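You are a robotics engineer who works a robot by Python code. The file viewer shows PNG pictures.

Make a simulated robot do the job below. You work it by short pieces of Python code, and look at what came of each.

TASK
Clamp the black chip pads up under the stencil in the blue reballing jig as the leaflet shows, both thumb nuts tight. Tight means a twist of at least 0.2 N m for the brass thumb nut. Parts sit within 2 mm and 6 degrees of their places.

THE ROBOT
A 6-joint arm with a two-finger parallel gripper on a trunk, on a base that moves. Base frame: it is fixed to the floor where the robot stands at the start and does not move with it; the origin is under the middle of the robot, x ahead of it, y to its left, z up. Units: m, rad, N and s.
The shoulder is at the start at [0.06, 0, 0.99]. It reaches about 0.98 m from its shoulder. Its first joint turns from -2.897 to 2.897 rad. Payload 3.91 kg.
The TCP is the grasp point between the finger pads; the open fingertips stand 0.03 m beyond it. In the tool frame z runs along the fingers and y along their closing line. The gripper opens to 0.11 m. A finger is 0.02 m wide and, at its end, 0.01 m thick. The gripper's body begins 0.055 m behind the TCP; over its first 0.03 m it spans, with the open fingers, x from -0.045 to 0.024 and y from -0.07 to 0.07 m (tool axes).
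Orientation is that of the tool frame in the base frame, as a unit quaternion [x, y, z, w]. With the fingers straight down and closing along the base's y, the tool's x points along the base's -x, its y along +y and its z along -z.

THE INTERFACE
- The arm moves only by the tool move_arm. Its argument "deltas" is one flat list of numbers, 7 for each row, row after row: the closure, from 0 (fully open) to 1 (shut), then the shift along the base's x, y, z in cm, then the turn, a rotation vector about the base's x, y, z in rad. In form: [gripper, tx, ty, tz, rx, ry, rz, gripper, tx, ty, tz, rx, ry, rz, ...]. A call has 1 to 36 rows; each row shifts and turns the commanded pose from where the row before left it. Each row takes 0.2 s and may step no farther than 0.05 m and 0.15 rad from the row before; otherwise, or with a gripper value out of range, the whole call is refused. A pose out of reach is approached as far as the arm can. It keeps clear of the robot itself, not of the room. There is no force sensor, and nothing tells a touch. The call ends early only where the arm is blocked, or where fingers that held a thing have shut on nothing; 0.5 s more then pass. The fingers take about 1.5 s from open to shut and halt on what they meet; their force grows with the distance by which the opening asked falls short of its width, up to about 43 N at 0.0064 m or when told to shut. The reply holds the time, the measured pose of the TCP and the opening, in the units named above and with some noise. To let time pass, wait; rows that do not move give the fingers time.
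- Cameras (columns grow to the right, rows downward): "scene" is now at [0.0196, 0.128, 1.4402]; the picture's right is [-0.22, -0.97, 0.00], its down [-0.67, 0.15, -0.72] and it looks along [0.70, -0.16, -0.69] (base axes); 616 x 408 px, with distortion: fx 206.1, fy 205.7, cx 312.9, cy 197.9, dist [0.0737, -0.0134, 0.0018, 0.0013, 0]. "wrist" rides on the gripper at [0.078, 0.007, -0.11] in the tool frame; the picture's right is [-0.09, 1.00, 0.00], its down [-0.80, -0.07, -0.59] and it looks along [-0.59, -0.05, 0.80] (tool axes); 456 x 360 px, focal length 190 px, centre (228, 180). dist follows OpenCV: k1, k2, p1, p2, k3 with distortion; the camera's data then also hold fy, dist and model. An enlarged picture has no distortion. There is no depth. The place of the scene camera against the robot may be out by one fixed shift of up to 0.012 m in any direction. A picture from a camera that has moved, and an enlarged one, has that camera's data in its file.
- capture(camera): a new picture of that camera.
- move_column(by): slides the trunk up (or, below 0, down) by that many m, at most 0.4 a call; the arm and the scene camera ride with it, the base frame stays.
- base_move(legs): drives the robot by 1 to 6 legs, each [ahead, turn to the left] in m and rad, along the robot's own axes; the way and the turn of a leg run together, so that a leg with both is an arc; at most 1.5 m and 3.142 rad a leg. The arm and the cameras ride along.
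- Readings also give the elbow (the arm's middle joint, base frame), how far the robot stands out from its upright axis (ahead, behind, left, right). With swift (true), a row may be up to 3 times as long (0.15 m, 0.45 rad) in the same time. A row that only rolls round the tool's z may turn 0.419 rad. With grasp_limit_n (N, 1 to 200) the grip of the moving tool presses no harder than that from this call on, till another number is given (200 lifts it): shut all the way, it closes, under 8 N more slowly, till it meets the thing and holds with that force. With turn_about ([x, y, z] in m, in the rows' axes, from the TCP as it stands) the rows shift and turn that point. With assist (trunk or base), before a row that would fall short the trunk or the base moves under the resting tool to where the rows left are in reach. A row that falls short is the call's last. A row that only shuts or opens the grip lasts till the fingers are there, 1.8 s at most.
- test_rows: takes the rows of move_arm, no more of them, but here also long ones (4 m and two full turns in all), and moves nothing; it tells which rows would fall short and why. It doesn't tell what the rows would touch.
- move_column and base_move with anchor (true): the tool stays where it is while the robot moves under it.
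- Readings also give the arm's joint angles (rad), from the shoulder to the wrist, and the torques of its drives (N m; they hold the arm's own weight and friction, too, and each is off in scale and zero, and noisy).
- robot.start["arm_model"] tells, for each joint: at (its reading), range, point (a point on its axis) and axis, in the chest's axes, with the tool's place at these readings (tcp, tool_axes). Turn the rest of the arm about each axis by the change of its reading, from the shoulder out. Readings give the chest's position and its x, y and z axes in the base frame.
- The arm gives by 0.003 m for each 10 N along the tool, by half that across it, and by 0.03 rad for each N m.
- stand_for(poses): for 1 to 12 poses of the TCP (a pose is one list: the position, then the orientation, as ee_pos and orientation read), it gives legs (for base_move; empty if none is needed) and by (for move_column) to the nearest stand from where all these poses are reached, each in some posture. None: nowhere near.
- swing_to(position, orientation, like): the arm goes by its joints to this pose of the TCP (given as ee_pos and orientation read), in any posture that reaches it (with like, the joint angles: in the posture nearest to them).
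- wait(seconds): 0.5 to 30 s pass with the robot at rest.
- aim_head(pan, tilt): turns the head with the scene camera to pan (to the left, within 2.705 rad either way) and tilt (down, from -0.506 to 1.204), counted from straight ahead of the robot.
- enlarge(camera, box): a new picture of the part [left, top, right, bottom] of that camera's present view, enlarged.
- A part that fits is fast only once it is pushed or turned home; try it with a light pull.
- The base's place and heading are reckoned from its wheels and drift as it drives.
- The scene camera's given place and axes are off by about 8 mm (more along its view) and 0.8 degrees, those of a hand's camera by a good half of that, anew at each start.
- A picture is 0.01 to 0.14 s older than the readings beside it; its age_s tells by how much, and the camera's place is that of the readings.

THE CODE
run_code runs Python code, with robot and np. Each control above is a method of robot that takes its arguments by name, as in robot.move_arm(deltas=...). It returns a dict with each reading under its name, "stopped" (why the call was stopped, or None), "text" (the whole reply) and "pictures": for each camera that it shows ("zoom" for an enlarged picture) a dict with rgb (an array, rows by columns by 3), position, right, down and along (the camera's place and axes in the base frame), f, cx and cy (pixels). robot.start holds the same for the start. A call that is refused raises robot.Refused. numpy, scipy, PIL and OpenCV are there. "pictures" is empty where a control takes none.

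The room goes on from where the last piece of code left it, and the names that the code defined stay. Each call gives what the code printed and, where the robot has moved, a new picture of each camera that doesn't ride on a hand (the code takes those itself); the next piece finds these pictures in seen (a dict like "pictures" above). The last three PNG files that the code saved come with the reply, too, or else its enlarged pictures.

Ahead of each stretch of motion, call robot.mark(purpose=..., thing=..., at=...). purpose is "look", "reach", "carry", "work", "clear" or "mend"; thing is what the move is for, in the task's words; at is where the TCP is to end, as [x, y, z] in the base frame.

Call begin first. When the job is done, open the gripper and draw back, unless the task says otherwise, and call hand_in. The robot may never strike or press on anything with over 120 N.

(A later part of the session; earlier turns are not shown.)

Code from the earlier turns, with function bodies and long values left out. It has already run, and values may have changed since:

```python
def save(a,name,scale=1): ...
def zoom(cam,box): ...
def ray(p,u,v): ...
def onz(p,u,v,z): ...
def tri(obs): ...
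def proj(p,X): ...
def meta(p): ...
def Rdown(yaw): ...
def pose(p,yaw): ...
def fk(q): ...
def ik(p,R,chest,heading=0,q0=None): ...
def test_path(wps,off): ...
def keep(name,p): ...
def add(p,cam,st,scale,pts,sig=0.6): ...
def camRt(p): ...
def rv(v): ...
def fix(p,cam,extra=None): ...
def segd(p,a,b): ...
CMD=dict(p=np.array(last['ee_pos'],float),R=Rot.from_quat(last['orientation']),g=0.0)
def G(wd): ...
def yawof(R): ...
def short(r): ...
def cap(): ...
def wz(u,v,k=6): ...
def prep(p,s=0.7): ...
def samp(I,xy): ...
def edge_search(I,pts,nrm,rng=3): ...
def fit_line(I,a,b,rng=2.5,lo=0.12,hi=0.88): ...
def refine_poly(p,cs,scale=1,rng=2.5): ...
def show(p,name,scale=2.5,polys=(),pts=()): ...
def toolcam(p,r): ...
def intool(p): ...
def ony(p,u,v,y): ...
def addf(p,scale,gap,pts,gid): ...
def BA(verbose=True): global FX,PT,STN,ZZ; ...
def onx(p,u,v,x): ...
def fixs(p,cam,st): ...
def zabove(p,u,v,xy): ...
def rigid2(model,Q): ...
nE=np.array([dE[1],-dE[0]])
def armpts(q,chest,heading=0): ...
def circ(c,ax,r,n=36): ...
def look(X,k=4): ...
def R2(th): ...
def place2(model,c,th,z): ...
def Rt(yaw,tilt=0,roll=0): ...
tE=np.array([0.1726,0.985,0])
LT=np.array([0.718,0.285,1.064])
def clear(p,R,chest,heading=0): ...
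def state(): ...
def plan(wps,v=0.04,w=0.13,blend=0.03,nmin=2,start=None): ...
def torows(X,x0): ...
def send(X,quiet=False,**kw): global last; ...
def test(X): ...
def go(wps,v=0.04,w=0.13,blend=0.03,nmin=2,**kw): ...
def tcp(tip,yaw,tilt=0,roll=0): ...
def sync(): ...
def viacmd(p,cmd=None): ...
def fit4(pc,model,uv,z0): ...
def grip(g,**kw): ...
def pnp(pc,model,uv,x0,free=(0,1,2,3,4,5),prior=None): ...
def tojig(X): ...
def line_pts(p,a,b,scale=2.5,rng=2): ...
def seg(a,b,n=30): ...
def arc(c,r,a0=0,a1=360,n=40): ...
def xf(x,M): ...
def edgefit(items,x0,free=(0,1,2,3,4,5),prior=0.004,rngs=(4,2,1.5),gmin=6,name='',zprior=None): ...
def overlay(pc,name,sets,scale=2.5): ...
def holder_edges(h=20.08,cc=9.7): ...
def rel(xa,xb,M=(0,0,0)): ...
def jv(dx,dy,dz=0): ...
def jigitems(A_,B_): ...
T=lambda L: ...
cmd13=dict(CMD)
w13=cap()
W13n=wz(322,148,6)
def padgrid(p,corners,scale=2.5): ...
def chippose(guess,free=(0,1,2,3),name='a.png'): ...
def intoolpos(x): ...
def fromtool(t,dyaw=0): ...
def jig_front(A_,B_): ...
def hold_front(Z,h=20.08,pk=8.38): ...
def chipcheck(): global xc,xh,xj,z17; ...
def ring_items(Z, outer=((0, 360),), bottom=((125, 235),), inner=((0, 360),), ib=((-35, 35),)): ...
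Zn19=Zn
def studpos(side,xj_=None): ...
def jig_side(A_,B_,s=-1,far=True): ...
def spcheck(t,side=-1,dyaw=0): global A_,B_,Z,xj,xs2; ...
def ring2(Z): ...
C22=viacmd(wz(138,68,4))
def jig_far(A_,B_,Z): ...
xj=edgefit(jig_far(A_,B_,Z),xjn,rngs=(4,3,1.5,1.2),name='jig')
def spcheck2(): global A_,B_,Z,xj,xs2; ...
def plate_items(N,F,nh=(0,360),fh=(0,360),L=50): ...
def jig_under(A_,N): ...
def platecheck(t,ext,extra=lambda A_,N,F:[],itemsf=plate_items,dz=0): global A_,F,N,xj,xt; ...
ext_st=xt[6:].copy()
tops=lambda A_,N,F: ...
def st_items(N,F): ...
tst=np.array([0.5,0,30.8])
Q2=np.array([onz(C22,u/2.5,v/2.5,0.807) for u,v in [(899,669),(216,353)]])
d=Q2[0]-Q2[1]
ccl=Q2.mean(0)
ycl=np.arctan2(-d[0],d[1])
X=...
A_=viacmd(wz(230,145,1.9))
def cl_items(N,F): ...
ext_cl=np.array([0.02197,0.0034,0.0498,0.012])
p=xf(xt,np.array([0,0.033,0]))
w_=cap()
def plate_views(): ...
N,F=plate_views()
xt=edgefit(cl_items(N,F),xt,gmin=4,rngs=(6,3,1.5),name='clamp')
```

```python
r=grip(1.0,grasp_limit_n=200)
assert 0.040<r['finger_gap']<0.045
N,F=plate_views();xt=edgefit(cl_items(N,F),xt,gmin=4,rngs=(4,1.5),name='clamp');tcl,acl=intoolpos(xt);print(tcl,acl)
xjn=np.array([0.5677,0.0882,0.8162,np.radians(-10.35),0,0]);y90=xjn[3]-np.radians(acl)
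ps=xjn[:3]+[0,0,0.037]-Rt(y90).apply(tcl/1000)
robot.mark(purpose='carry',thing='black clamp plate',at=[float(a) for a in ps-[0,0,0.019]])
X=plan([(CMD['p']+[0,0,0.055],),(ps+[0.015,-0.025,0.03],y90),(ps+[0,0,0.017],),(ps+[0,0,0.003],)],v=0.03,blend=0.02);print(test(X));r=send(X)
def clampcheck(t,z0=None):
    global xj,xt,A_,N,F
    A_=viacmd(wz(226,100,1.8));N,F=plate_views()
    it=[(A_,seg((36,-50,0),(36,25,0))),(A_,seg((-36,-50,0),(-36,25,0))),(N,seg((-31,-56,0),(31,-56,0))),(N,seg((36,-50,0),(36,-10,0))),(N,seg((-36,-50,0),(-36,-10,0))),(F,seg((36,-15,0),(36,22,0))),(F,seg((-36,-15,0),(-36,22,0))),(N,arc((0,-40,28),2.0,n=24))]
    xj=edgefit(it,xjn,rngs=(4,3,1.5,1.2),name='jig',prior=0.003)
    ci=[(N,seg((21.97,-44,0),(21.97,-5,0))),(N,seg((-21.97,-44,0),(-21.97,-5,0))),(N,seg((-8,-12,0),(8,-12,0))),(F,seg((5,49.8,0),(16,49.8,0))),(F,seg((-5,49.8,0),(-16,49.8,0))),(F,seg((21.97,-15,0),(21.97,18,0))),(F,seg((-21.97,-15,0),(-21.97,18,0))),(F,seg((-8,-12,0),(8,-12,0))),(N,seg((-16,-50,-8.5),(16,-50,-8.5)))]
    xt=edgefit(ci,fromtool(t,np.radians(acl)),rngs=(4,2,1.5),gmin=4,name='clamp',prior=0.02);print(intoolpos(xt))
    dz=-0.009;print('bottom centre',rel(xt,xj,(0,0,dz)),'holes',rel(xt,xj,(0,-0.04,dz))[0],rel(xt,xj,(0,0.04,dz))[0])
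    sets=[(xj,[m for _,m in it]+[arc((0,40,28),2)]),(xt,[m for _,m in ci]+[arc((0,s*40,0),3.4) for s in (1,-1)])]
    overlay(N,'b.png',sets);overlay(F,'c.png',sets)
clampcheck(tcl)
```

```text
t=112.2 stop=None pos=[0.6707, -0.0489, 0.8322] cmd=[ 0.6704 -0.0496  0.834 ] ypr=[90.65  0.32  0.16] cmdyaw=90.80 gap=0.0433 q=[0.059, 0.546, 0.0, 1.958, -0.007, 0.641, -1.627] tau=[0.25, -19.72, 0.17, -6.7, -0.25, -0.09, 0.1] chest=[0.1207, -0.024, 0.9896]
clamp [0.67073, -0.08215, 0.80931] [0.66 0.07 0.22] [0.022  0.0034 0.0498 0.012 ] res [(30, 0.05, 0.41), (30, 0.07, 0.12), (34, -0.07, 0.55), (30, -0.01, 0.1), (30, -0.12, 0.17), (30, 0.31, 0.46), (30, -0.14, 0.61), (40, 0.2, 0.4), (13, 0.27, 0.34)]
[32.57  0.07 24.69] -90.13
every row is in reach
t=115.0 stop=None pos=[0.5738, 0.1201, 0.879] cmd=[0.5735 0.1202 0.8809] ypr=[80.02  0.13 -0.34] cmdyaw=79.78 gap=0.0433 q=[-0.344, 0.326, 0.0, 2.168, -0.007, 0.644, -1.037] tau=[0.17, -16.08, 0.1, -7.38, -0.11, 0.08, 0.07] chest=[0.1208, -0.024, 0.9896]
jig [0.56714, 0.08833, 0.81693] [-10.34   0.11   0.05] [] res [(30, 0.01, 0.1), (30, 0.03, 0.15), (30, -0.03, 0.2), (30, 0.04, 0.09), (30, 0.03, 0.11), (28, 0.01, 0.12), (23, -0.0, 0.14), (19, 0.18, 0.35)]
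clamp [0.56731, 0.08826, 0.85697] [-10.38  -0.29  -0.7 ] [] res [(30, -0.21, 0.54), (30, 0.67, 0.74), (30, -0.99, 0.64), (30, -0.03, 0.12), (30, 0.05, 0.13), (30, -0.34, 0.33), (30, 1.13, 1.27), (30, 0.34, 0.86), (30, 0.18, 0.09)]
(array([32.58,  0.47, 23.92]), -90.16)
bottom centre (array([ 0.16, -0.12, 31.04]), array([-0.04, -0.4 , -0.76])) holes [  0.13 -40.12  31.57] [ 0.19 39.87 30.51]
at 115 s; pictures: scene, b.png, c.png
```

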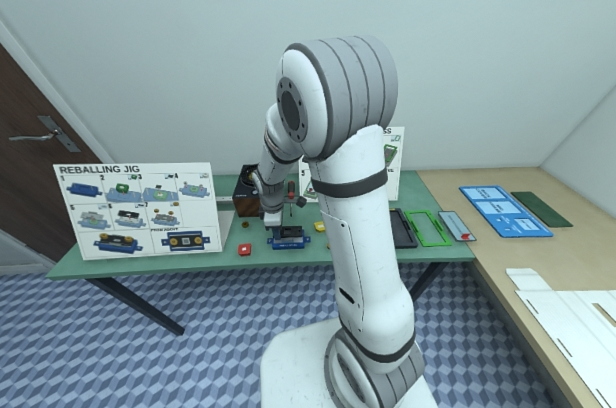

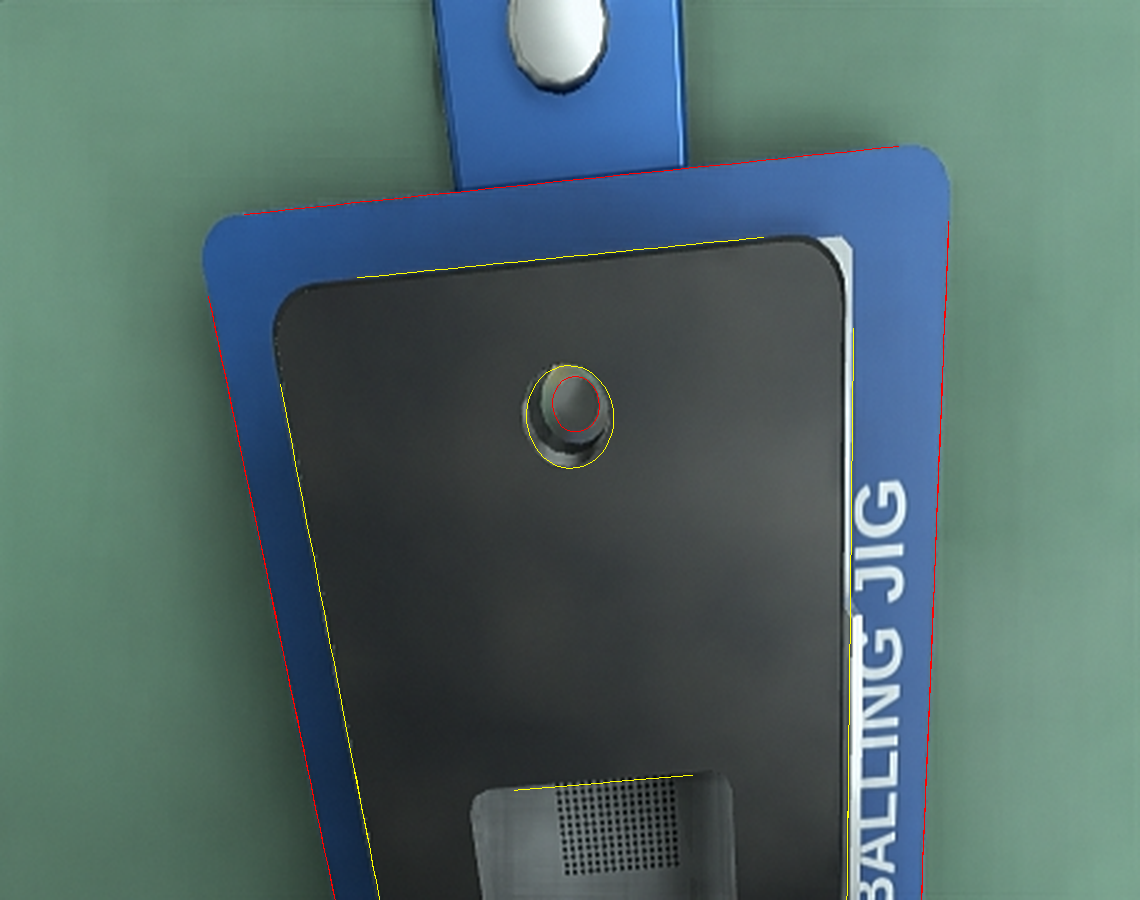

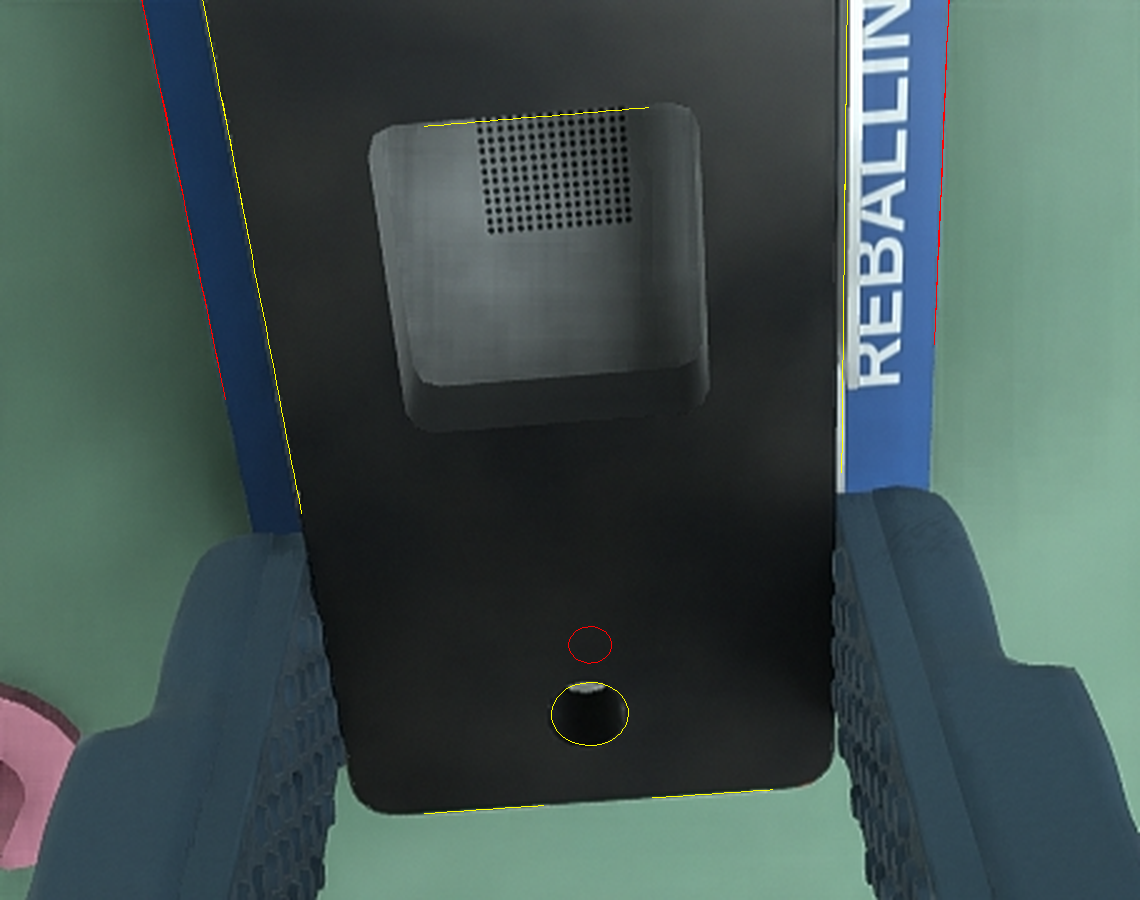

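```python
def clampcheck(t):
    global xj,xt,A_,N,F
    A_=viacmd(wz(226,100,1.8));N,F=plate_views()
    it=[(A_,seg((36,-50,0),(36,15,0))),(A_,seg((-36,-50,0),(-36,15,0))),(N,seg((-31,-56,0),(31,-56,0))),(N,seg((36,-50,0),(36,-10,0))),(N,seg((-36,-50,0),(-36,-10,0))),(F,seg((36,-15,0),(36,15,0))),(F,seg((-36,-15,0),(-36,15,0))),(N,arc((0,-40,28),2.0,n=24))]
    xj=edgefit(it,xjn,rngs=(4,3,1.5,1.2),name='jig',prior=0.003)
    ci=[(N,seg((21.97,-44,0),(21.97,-5,0))),(N,seg((-21.97,-44,0),(-21.97,-25,0))),(F,seg((5,49.8,0),(16,49.8,0))),(F,seg((-5,49.8,0),(-16,49.8,0))),(F,seg((21.97,-15,0),(21.97,18,0))),(F,seg((12,-8,0),(12,8,0))),(F,seg((-12,-8,0),(-12,8,0))),(F,seg((7,-12,0),(9.5,-12,0),10)),(N,seg((-16,-50,-0.5),(16,-50,-0.5))),(N,arc((0,-40,0),3.4))]
    x0=fromtool(t,np.radians(acl));x0[4:]=np.radians([0.07,0.22])
    xt=edgefit(ci,x0,rngs=(1.5,1.2),gmin=4,name='clamp',prior=0.01);print(intoolpos(xt))
    dz=-0.009;print('bottom centre',rel(xt,xj,(0,0,dz)),'holes',rel(xt,xj,(0,-0.04,dz))[0],rel(xt,xj,(0,0.04,dz))[0])
    sets=[(xj,[m for _,m in it]+[arc((0,40,28),2)]),(xt,[m for _,m in ci]+[arc((0,40,0),3.4)])]
    overlay(N,'b.png',sets);overlay(F,'c.png',sets)
p=CMD['p']+jv(-0.2,0.05)
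r=go([(p+[0,0,-0.0015],),(p+[0,0,-0.0115],)],v=0.004,blend=0.001)
clampcheck(tcl)
```

```text
t=116.3 stop=None pos=[0.572, 0.1198, 0.8674] cmd=[0.5734 0.1203 0.8694] ypr=[80.02  0.13 -0.34] cmdyaw=79.78 gap=0.0433 q=[-0.344, 0.347, 0.0, 2.175, -0.007, 0.614, -1.037] tau=[0.54, -16.68, 0.14, -6.73, -0.13, 0.02, 0.03] chest=[0.1207, -0.024, 0.9896]
jig [0.56724, 0.08858, 0.81618] [-10.36   0.07   0.11] [] res [(30, -0.0, 0.07), (30, 0.04, 0.14), (30, 0.03, 0.08), (30, 0.03, 0.07), (30, -0.01, 0.12), (30, -0.02, 0.11), (24, 0.01, 0.14), (24, -0.33, 0.15)]
clamp [0.56748, 0.08824, 0.8447] [-10.33  -0.04   0.23] [] res [(30, 0.17, 0.27), (30, 0.03, 0.12), (30, 0.08, 0.14), (30, 0.1, 0.11), (30, 0.13, 0.27), (30, -0.25, 0.11), (30, -0.09, 0.14), (10, 0.45, 0.09), (30, -0.07, 0.07), (40, 0.0, 0.32)]
(array([32.62,  0.1 , 24.69]), -90.11)
bottom centre (array([ 0.28, -0.22, 19.52]), array([ 0.03, -0.11,  0.12])) holes [  0.31 -40.22  19.43] [ 0.26 39.78 19.6 ]
at 116 s; pictures: scene, b.png, c.png
```

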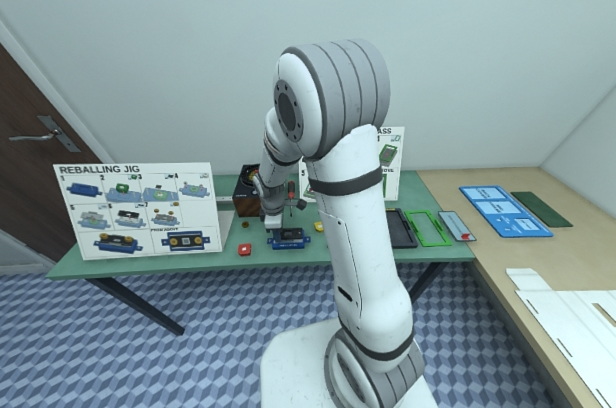

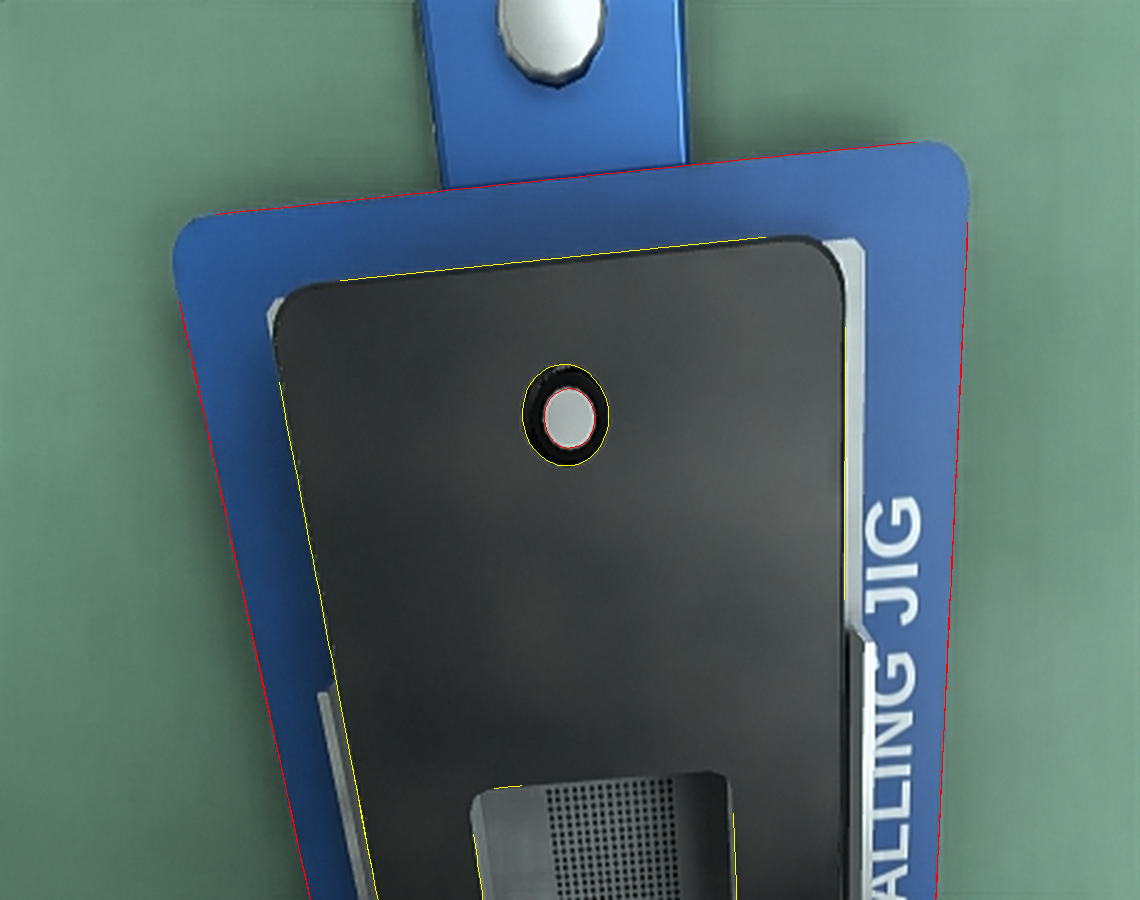

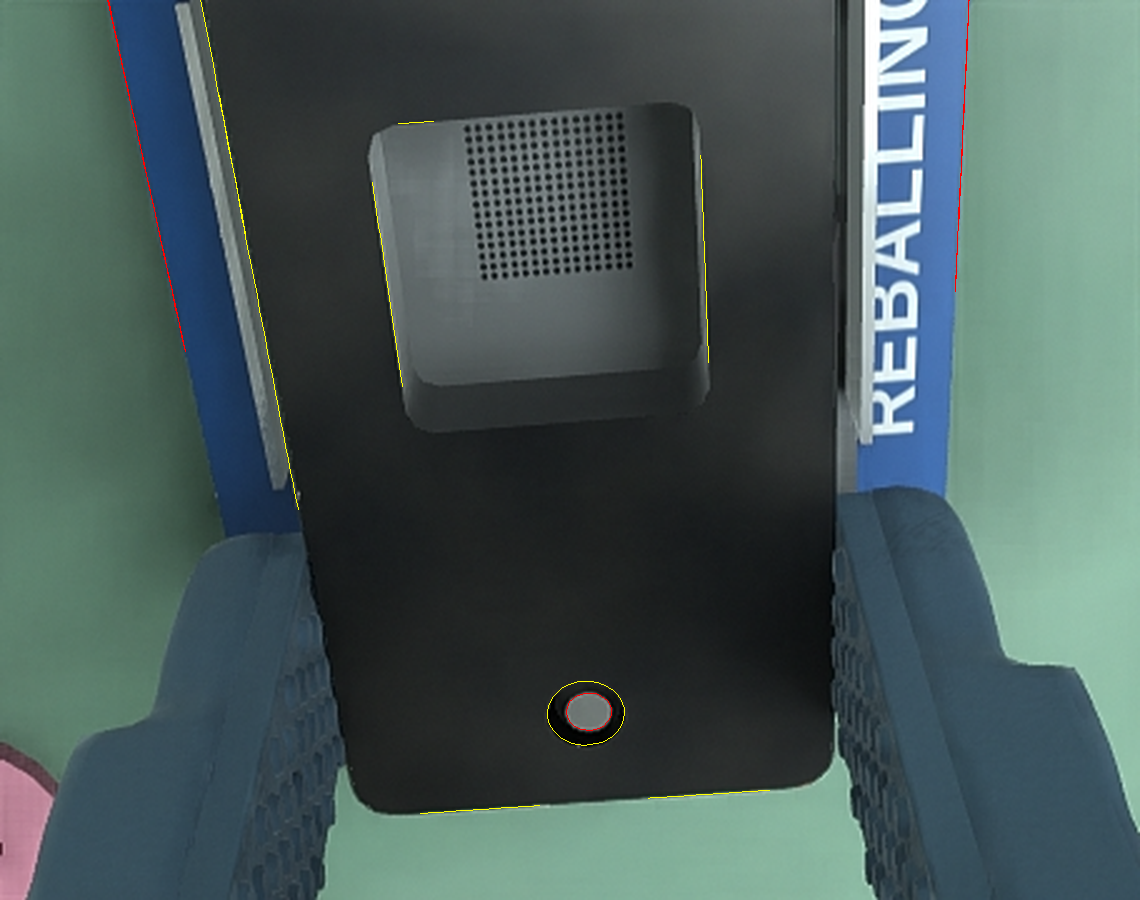

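```python
r=go([(CMD['p']+jv(-0.08,0.05,-5.0),)],v=0.003)
clampcheck(tcl)
b=rel(xt,xj,(0,0,-0.009))
if b[0][2]<15.5 and abs(b[1][2])<0.5:
    r=go([(CMD['p']+jv(-0.3*b[0][0],-0.3*b[0][1],-(b[0][2]-9.0)-0.6),)],v=0.003)
    clampcheck(tcl)
```

```text
t=117.4 stop=None pos=[0.5709, 0.1197, 0.8633] cmd=[0.5733 0.1204 0.8644] ypr=[80.02  0.13 -0.34] cmdyaw=79.78 gap=0.0433 q=[-0.346, 0.358, 0.0, 2.18, -0.007, 0.6, -1.037] tau=[0.03, -16.42, 0.14, -6.6, -0.08, 0.0, 0.08] chest=[0.1209, -0.024, 0.9896]
jig [0.56735, 0.0884, 0.81634] [-10.36   0.09   0.11] [] res [(30, 0.01, 0.09), (30, 0.03, 0.12), (30, -0.03, 0.25), (30, 0.03, 0.07), (30, -0.03, 0.14), (30, -0.03, 0.09), (25, -0.0, 0.16), (24, -0.16, 0.13)]
clamp [0.56741, 0.08833, 0.83972] [-10.3   -0.     0.14] [] res [(30, 0.17, 0.24), (30, 0.05, 0.11), (30, 0.13, 0.19), (30, 0.09, 0.14), (30, 0.17, 0.29), (30, -0.26, 0.11), (30, -0.11, 0.13), (10, 0.24, 0.07), (30, -0.22, 0.05), (39, 1.03, 0.67)]
(array([32.6 ,  0.1 , 24.67]), -90.08)
bottom centre (array([ 0.05, -0.01, 14.38]), array([ 0.05, -0.09,  0.03])) holes [  0.09 -40.01  14.36] [ 0.01 39.99 14.41]
t=118.5 stop=None pos=[0.5718, 0.1204, 0.8569] cmd=[0.5733 0.1204 0.8584] ypr=[80.02  0.31 -0.19] cmdyaw=79.78 gap=0.0433 q=[-0.346, 0.372, 0.0, 2.182, -0.009, 0.588, -1.033] tau=[-0.26, -16.42, 0.08, -6.91, 0.01, 0.03, -0.01] chest=[0.1206, -0.024, 0.9896]
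jig [0.56723, 0.08822, 0.8161] [-10.35   0.04   0.19] [] res [(30, 0.02, 0.07), (30, 0.04, 0.11), (30, 0.01, 0.19), (30, -0.02, 0.09), (30, 0.0, 0.13), (30, -0.02, 0.11), (26, 0.03, 0.13), (24, -0.1, 0.16)]
clamp [0.56742, 0.08834, 0.83383] [-10.34  -0.11   0.03] [] res [(30, 0.27, 0.38), (30, -0.02, 0.13), (30, 0.04, 0.16), (30, 0.08, 0.11), (28, -0.12, 0.21), (30, -0.24, 0.16), (30, 0.3, 0.28), (10, -0.04, 0.08), (30, -0.34, 0.69), (37, 0.78, 0.74)]
(array([32.58,  0.08, 24.58]), -90.12)
bottom centre (array([0.17, 0.19, 8.73]), array([ 0.01, -0.15, -0.16])) holes [  0.18 -39.81   8.84] [ 0.17 40.19  8.62]
at 119 s; pictures: scene, b.png, c.png
```

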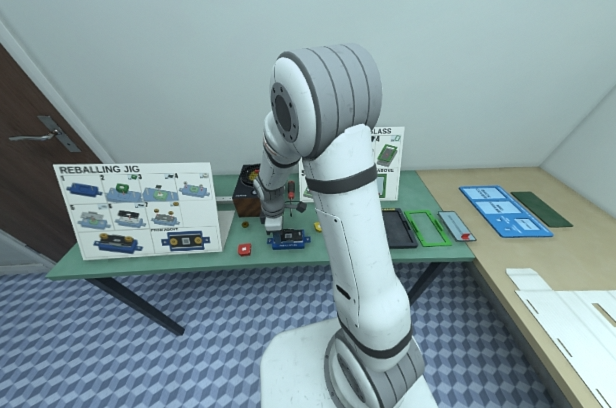

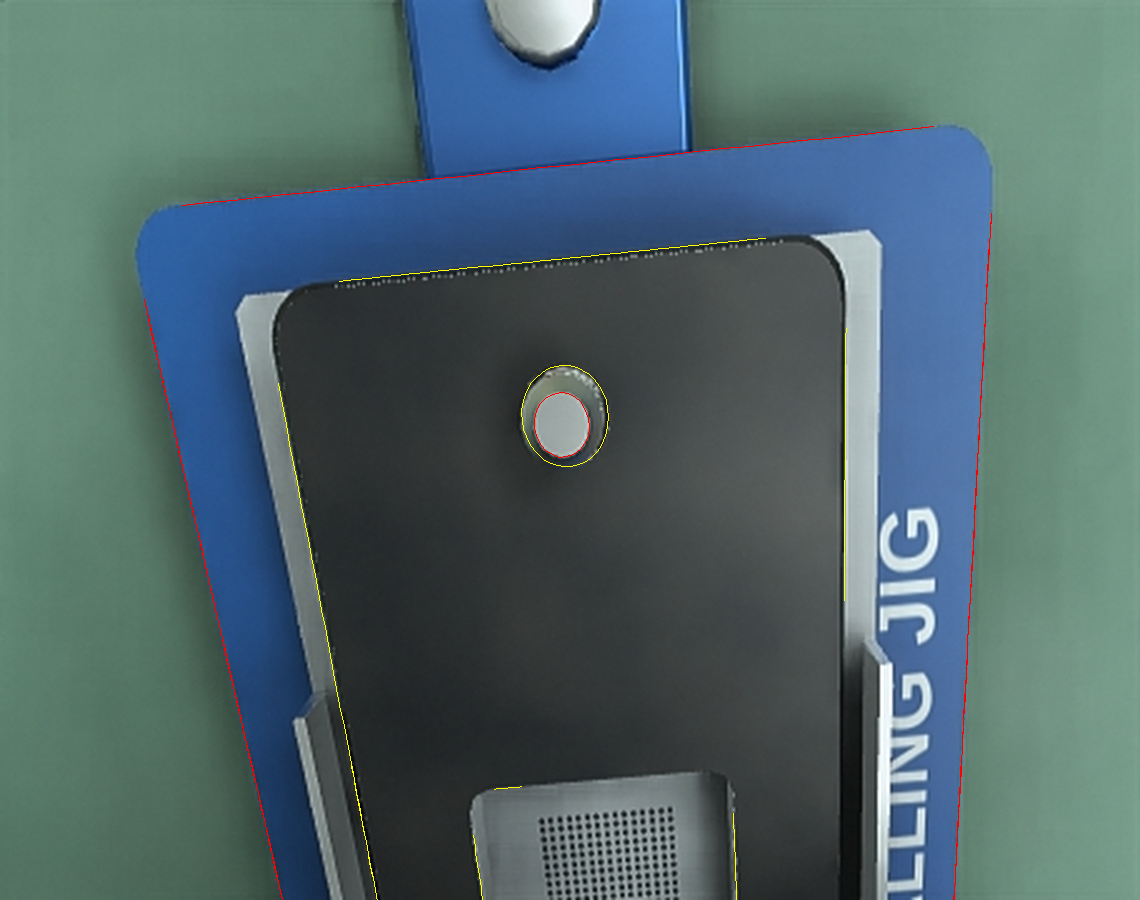

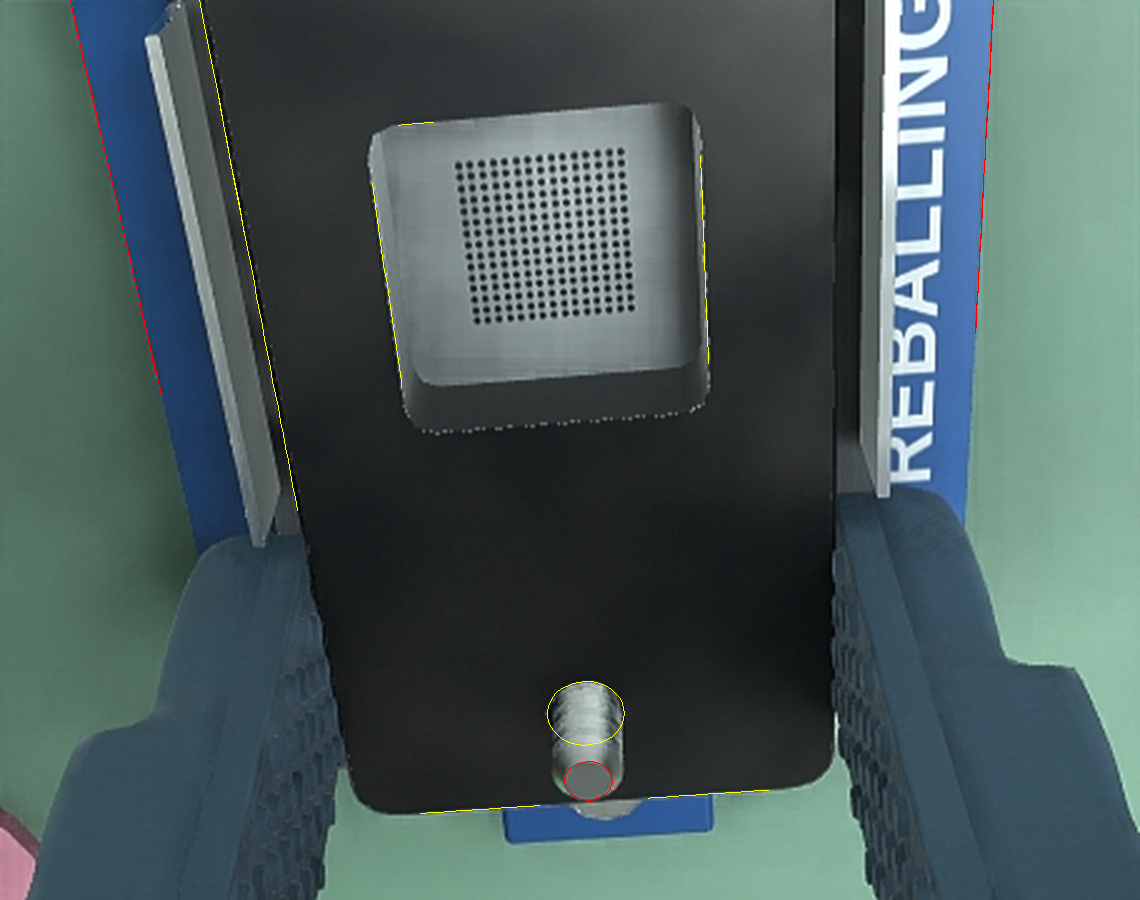

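```python
robot.mark(purpose='clear',thing='black clamp plate',at=[0.573,0.12,0.9])
r=grip(G(0.052))
clampcheck(tcl+[0,0,0.3])
def gon(x,k0=0,k1=12,z=0,R=None):
    L=[]
    for k in range(k0,k1):
        def f(x,k=k):
            Rr=(x[6] if R is None else R);a=np.radians([30*k-15,30*k+15]);P_=np.c_[Rr*np.cos(a),Rr*np.sin(a),[-z*x[8]]*2]
            return P_[0]+np.linspace(0.2,0.8,8)[:,None]*(P_[1]-P_[0])
        L.append(f)
    return L
def nut_init(pc,centre,verts,z=0.809):
    c_=onz(pc,centre[0]/2.5,centre[1]/2.5,z);V=np.array([onz(pc,u/2.5,v/2.5,z) for u,v in verts])-c_
    a=np.arctan2(V[:,1],V[:,0]);ph=np.angle(np.exp(12j*(a-np.radians(15))).mean())/12
    print(c_,'flat normal',np.degrees(ph),'R',np.linalg.norm(V,axis=1).mean());return c_,ph,V
nR,phR,V=nut_init(Zn19,(581,595),[(530,717),(619,718),(708,686),(760,628),(449,684),(400,624)]);print('h',zabove(Zn19,585/2.5,373/2.5,onz(Zn19,585/2.5,460/2.5,0.809)),'bore',np.linalg.norm(onz(Zn19,533/2.5,595/2.5,0.809)-onz(Zn19,630/2.5,595/2.5,0.809)))
fL=viacmd(W13n,cmd13)
nL,phL,V=nut_init(fL,(584.5,473),[(553,644),(657,611),(745,539),(791,442),(781,350),(459,634),(398,584)])
sh=xjn[:3]-np.array([0.5649,0.0866,0.8162]);nR=nR+sh;nL=nL+sh-[0.001,0,0];print(nR,nL)
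f13=viacmd(w13,cmd13);n13=nL-sh+[0.001,0,0]
print('leaflet foot edge',[(onz(f13,u/2.5,v/2.5,0.802)-n13)@tE for u,v in [(880,487),(1105,5)]],'speaker',[(onz(f13,u/2.5,v/2.5,0.7992)-n13)[:2]@nE for u,v in [(845,449),(700,451)]],(onz(f13,845/2.5,449/2.5,0.7992)-n13)@tE,'leaflet top',(LT-n13)@tE)
```

```text
t=119.1 stop=None pos=[0.572, 0.1206, 0.8566] cmd=[0.5733 0.1204 0.8584] ypr=[80.02  0.31 -0.19] cmdyaw=79.78 gap=0.0519 q=[-0.346, 0.372, 0.0, 2.18, -0.009, 0.588, -1.033] tau=[0.15, -16.35, 0.1, -6.28, -0.16, 0.03, 0.12] chest=[0.1207, -0.024, 0.9896]
jig [0.56709, 0.08815, 0.81634] [-10.34   0.06   0.2 ] [] res [(30, 0.02, 0.07), (30, -0.0, 0.12), (30, 0.04, 0.28), (30, 0.01, 0.07), (30, 0.02, 0.14), (30, -0.02, 0.08), (26, 0.01, 0.17), (24, -0.13, 0.15)]
clamp [0.56733, 0.08828, 0.83405] [-10.35   0.21  -0.02] [] res [(30, 0.35, 0.24), (30, -0.02, 0.12), (30, 0.0, 0.14), (30, 0.05, 0.16), (30, -0.03, 0.25), (30, -0.25, 0.14), (30, 0.3, 0.27), (10, -0.07, 0.11), (30, -0.31, 0.49), (39, 0.53, 0.8)]
(array([32.66,  0.16, 24.36]), -90.13)
bottom centre (array([0.17, 0.19, 8.71]), array([-0.01,  0.14, -0.23])) holes [  0.17 -39.81   8.87] [ 0.18 40.19  8.56]
[ 0.5068 -0.0478  0.809 ] flat normal 13.996641731693138 R 0.013157151664550497
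h [ 0.5032 -0.0602  0.8   ] bore 0.0068774719904293145
[0.6709 0.2396 0.809 ] flat normal 11.973984608096481 R 0.01297484780761946
[ 0.5096 -0.0462  0.809 ] [0.6727 0.2412 0.809 ]
leaflet foot edge [np.float64(0.05476527155402917), np.float64(0.054732557263164144)] speaker [np.float64(0.04459782517575287), np.float64(0.04352078915167262)] 0.03277579569164993 leaflet top 0.05283446409892319
at 119 s; pictures: scene, b.png, c.png
```

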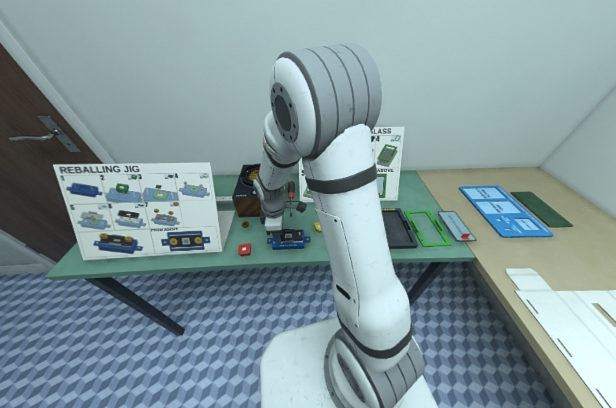

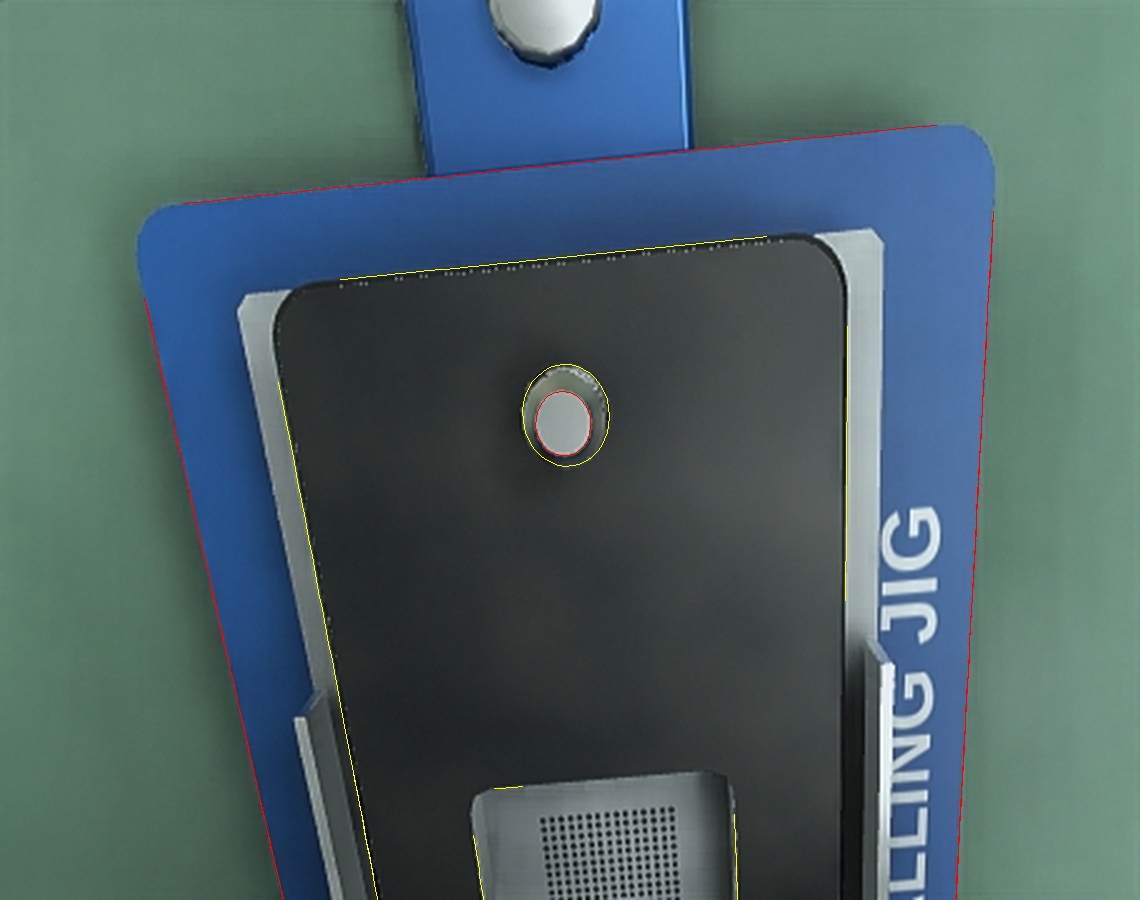

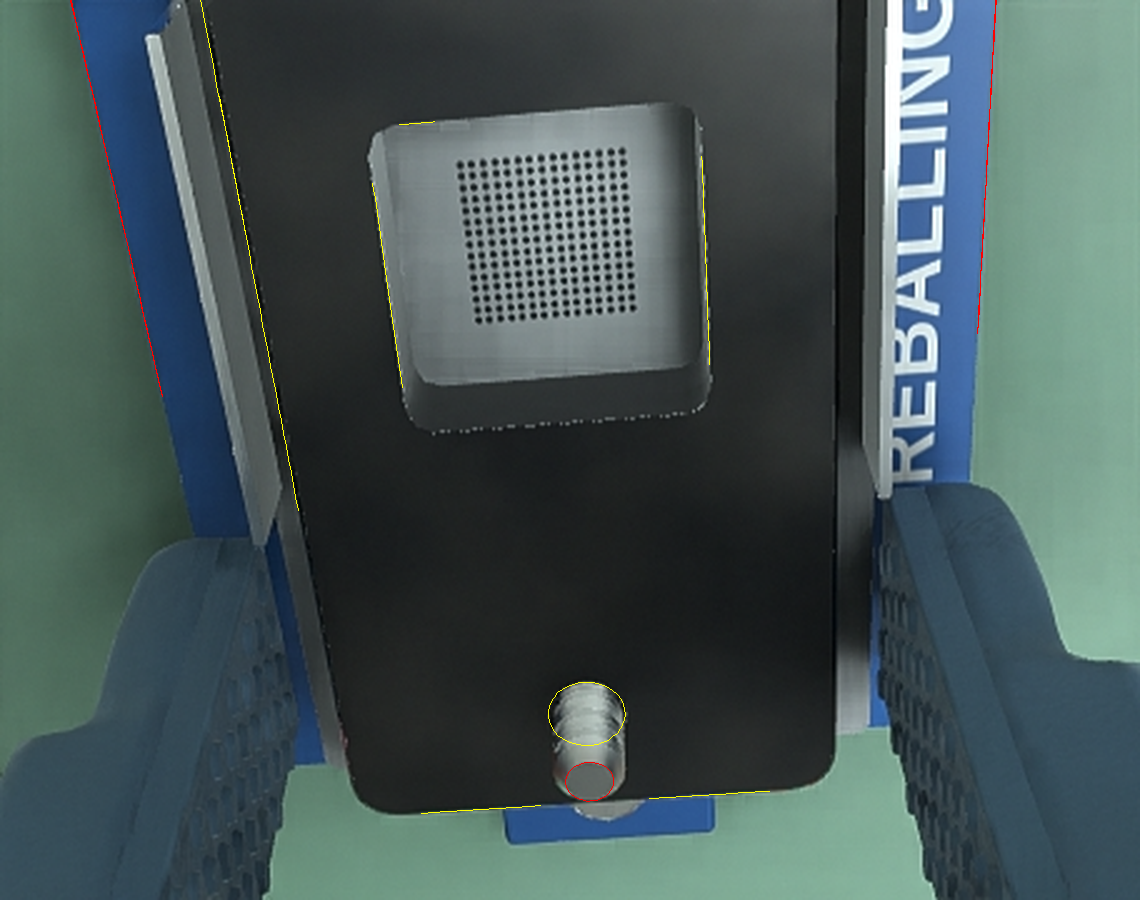

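```python
robot.mark(purpose='reach',thing='brass thumb nut',at=[float(nR[0]),float(nR[1]),0.834])
yn=phR+np.radians(120)
X=plan([(CMD['p']+[0,0,0.035],),([*(nR[:2]+[0.004,0.012]),0.895],yn,G(0.038)),([*nR[:2],0.868],),([*nR[:2],0.848],)],v=0.03,blend=0.016);print(test(X));r=send(X)
def nut_items(Z,ks,bore=((0,360),),bot=()):
    return [(Z,f) for k in ks for f in gon(None,k,k+1)]+[(Z,(lambda x,a=a:arc((0,0,0),x[7]*1000,*a))) for a in bore]+[(Z,f) for k in bot for f in gon(None,k,k+1,z=1)]
Z=viacmd(look(nR,6))
it=nut_items(Z,range(-3,4),bot=(5,6,7))
xn=edgefit(it,[*nR,yn,0,0,0.013,0.0034,0.009],free=(0,1,3),rngs=(10,6,3),name='nut')
xn=edgefit(it,xn,free=(0,1,3,6,7,8),rngs=(3,1.5),name='nut');print(xn[6:]*1000,intoolpos(xn));overlay(Z,'a.png',[(xn,[m for _,m in it])])
```

```text
every row is in reach
t=122.1 stop=None pos=[0.5095, -0.0465, 0.8466] cmd=[ 0.5096 -0.0462  0.848 ] ypr=[134.1    0.11  -0.04] cmdyaw=134.00 gap=0.0379 q=[0.075, 0.248, 0.0, 2.447, 0.0, 0.445, -2.405] tau=[0.03, -13.63, 0.21, -5.52, -0.19, 0.04, 0.11] chest=[0.1207, -0.024, 0.9896]
nut [0.51086, -0.04628, 0.809] [120.84   0.     0.  ] [0.013  0.0034 0.009 ] res [(4, -1.57, 2.57), (10, -0.91, 1.81), (4, 2.14, 1.24), (5, -0.67, 1.62)]
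nut [0.51154, -0.04518, 0.809] [43.37  0.    0.  ] [0.033  0.1187 0.0269] res [(12, 0.0, 0.72), (1, -0.0, 0.0)]
[ 32.9906 118.6538  26.933 ] (array([ 0.6 , -2.06, 39.  ]), -90.63)
at 122 s; pictures: scene, a.png
```

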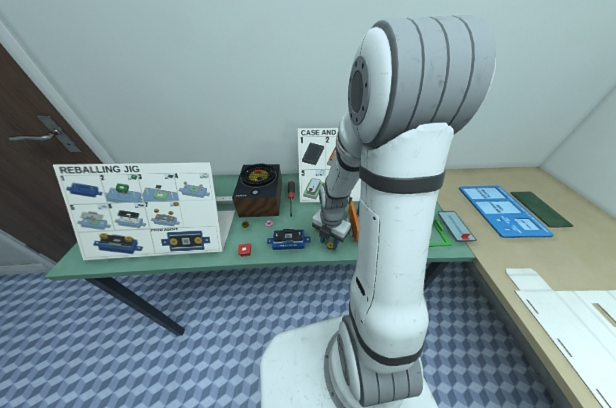

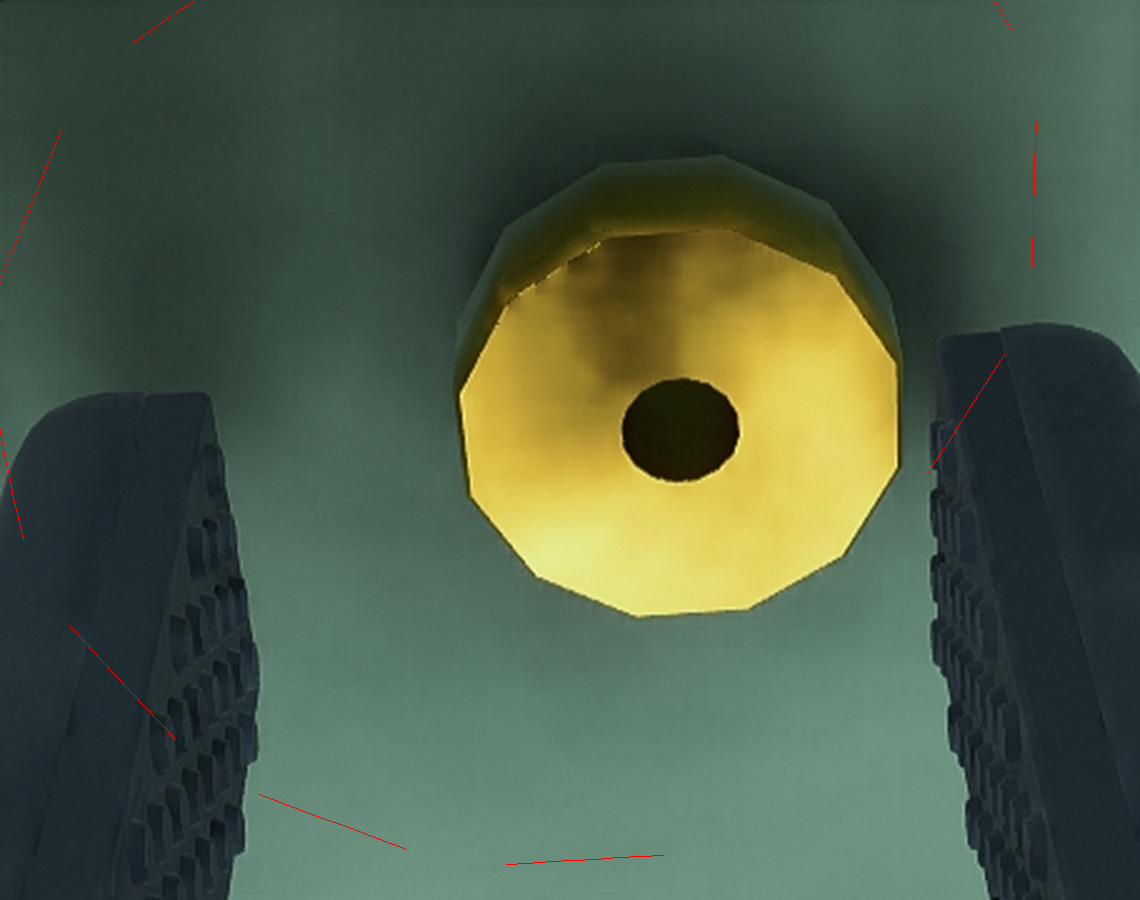

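```python
import inspect
verts=[(462,395),(470,495),(537,576),(637,617),(748,609),(843,554),(898,465),(897,364),(835,274),(729,229),(604,238),(508,303)]
c_,ph,V=nut_init(Z,(680,430),verts)
# flat index 0 facing away from camera (direction yaw)
ph0=ph+np.radians(30)*round((CMD['yaw']-ph)/np.radians(30))
xn=np.r_[c_,ph0,0,0,0.013,0.0034,0.009]
xn=edgefit(nut_items(Z,range(-3,4),bot=(5,6,7)),xn,free=(0,1,3,6,7,8),rngs=(3,2,1.5),name='nut')
print(intoolpos(xn))
overlay(Z,'a.png',[(xn,gon(None)+gon(None,4,9,z=1)+[lambda x:arc((0,0,0),x[7]*1000,0,360)])])
w=cap();save(w['rgb'],'b.png',2)
```

```text
[ 0.5055 -0.0501  0.809 ] flat normal 13.938965939249968 R 0.013062772336624737
nut [0.50545, -0.05004, 0.809] [133.7   0.    0. ] [0.0131 0.0034 0.0099] res [(8, 0.17, 0.12), (8, 0.08, 0.06), (8, -0.16, 0.04), (8, -0.1, 0.13), (8, -0.09, 0.09), (8, 0.08, 0.05), (8, 0.02, 0.06), (40, -0.0, 0.17), (8, -0.13, 0.12), (8, 0.31, 0.11), (8, -0.21, 0.11)]
(array([-0.14,  5.7 , 39.  ]), -0.29)
at 122 s; pictures: a.png, b.png
```

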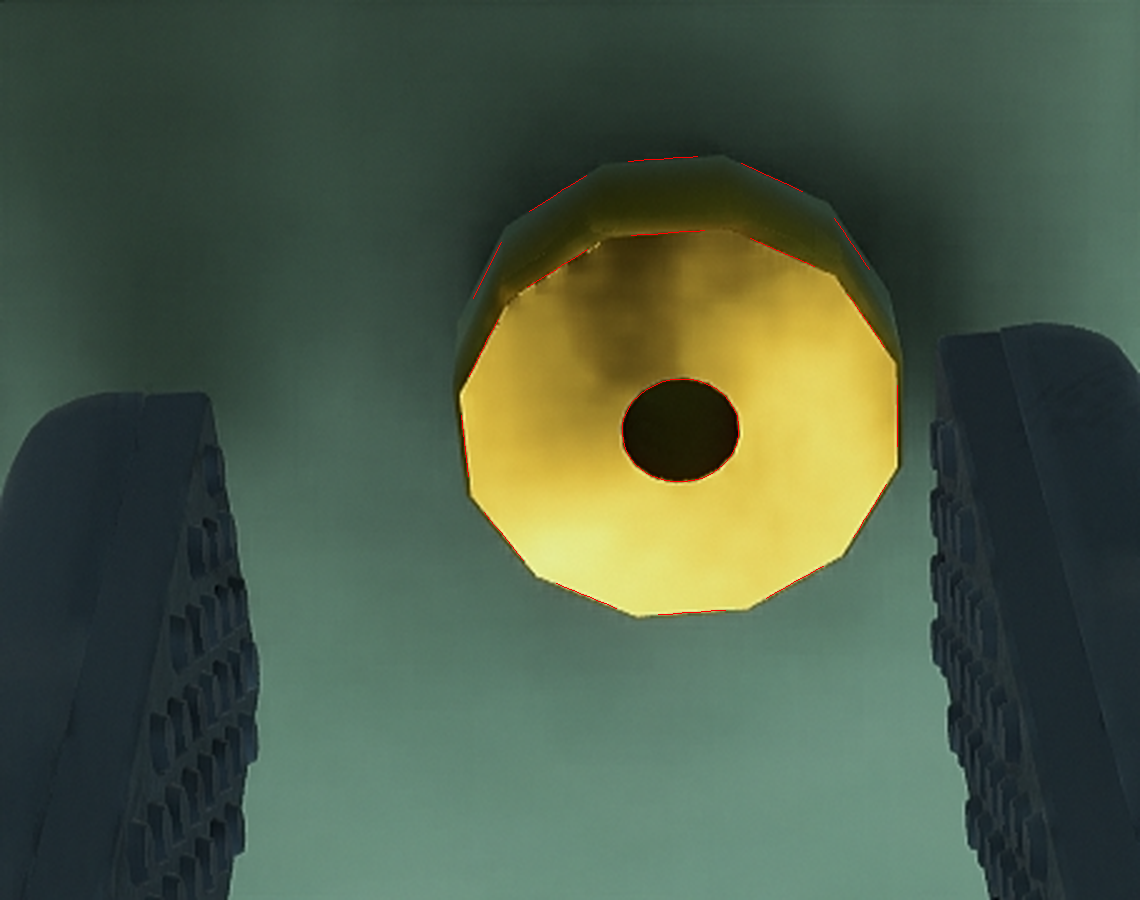

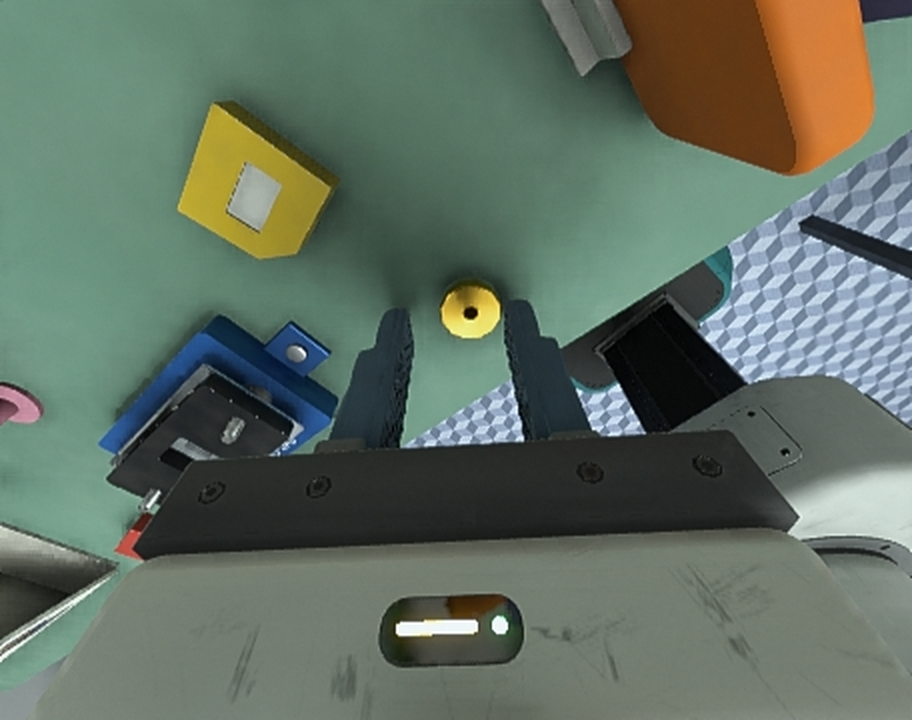

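```python
xn[2]=0.8096;xn[8]=0.010
xn=edgefit(nut_items(Z,range(-3,4),bot=(5,6,7)),xn,free=(0,1,3,6,7,8),rngs=(3,2,1.5),name='nut')
print(intoolpos(xn))
tg=np.r_[xn[:2],0.8332]
robot.mark(purpose='reach',thing='brass thumb nut',at=tg.tolist())
go([(np.r_[xn[:2],0.843],xn[3],G(0.035)),(tg,xn[3],G(0.035))],v=0.008,blend=0.004)
Z=viacmd(wz(230,160,6))
xn2=edgefit(nut_items(Z,range(-2,3),bot=(5,6,7)),xn,free=(0,1,3,6,7),rngs=(6,3,1.5),name='nut')
print(intoolpos(xn2))
overlay(Z,'a.png',[(xn2,gon(None)+gon(None,4,9,z=1)+[lambda x:arc((0,0,0),x[7]*1000,0,360)])])
```

```text
nut [0.50569, -0.05028, 0.8096] [133.7   0.    0. ] [0.013  0.0034 0.0099] res [(8, 0.17, 0.12), (8, 0.08, 0.07), (8, -0.16, 0.04), (8, -0.1, 0.13), (8, -0.09, 0.09), (8, 0.08, 0.05), (8, 0.02, 0.06), (40, -0.0, 0.17), (8, -0.13, 0.12), (8, 0.31, 0.11), (8, -0.21, 0.11)]
(array([ 0.2,  5.7, 38.4]), -0.29)
t=123.4 stop=None pos=[0.5041, -0.0497, 0.8317] cmd=[ 0.5057 -0.0503  0.8332] ypr=[133.69   0.21  -0.09] cmdyaw=133.70 gap=0.0351 q=[0.089, 0.283, 0.0, 2.464, 0.0, 0.391, -2.41] tau=[0.57, -13.48, 0.12, -4.84, -0.13, -0.04, 0.06] chest=[0.1207, -0.024, 0.9896]
nut [0.50599, -0.04967, 0.8096] [133.77   0.     0.  ] [0.0131 0.0034 0.0099] res [(8, 0.06, 0.05), (8, -0.07, 0.06), (8, -0.13, 0.07), (8, -0.09, 0.06), (8, 0.13, 0.05), (40, 0.05, 0.17), (8, -0.02, 0.11), (8, 0.42, 0.12), (8, -0.25, 0.07)]
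(array([-0.23, -0.65, 23.6 ]), 0.07)
at 123 s; pictures: scene, a.png
```

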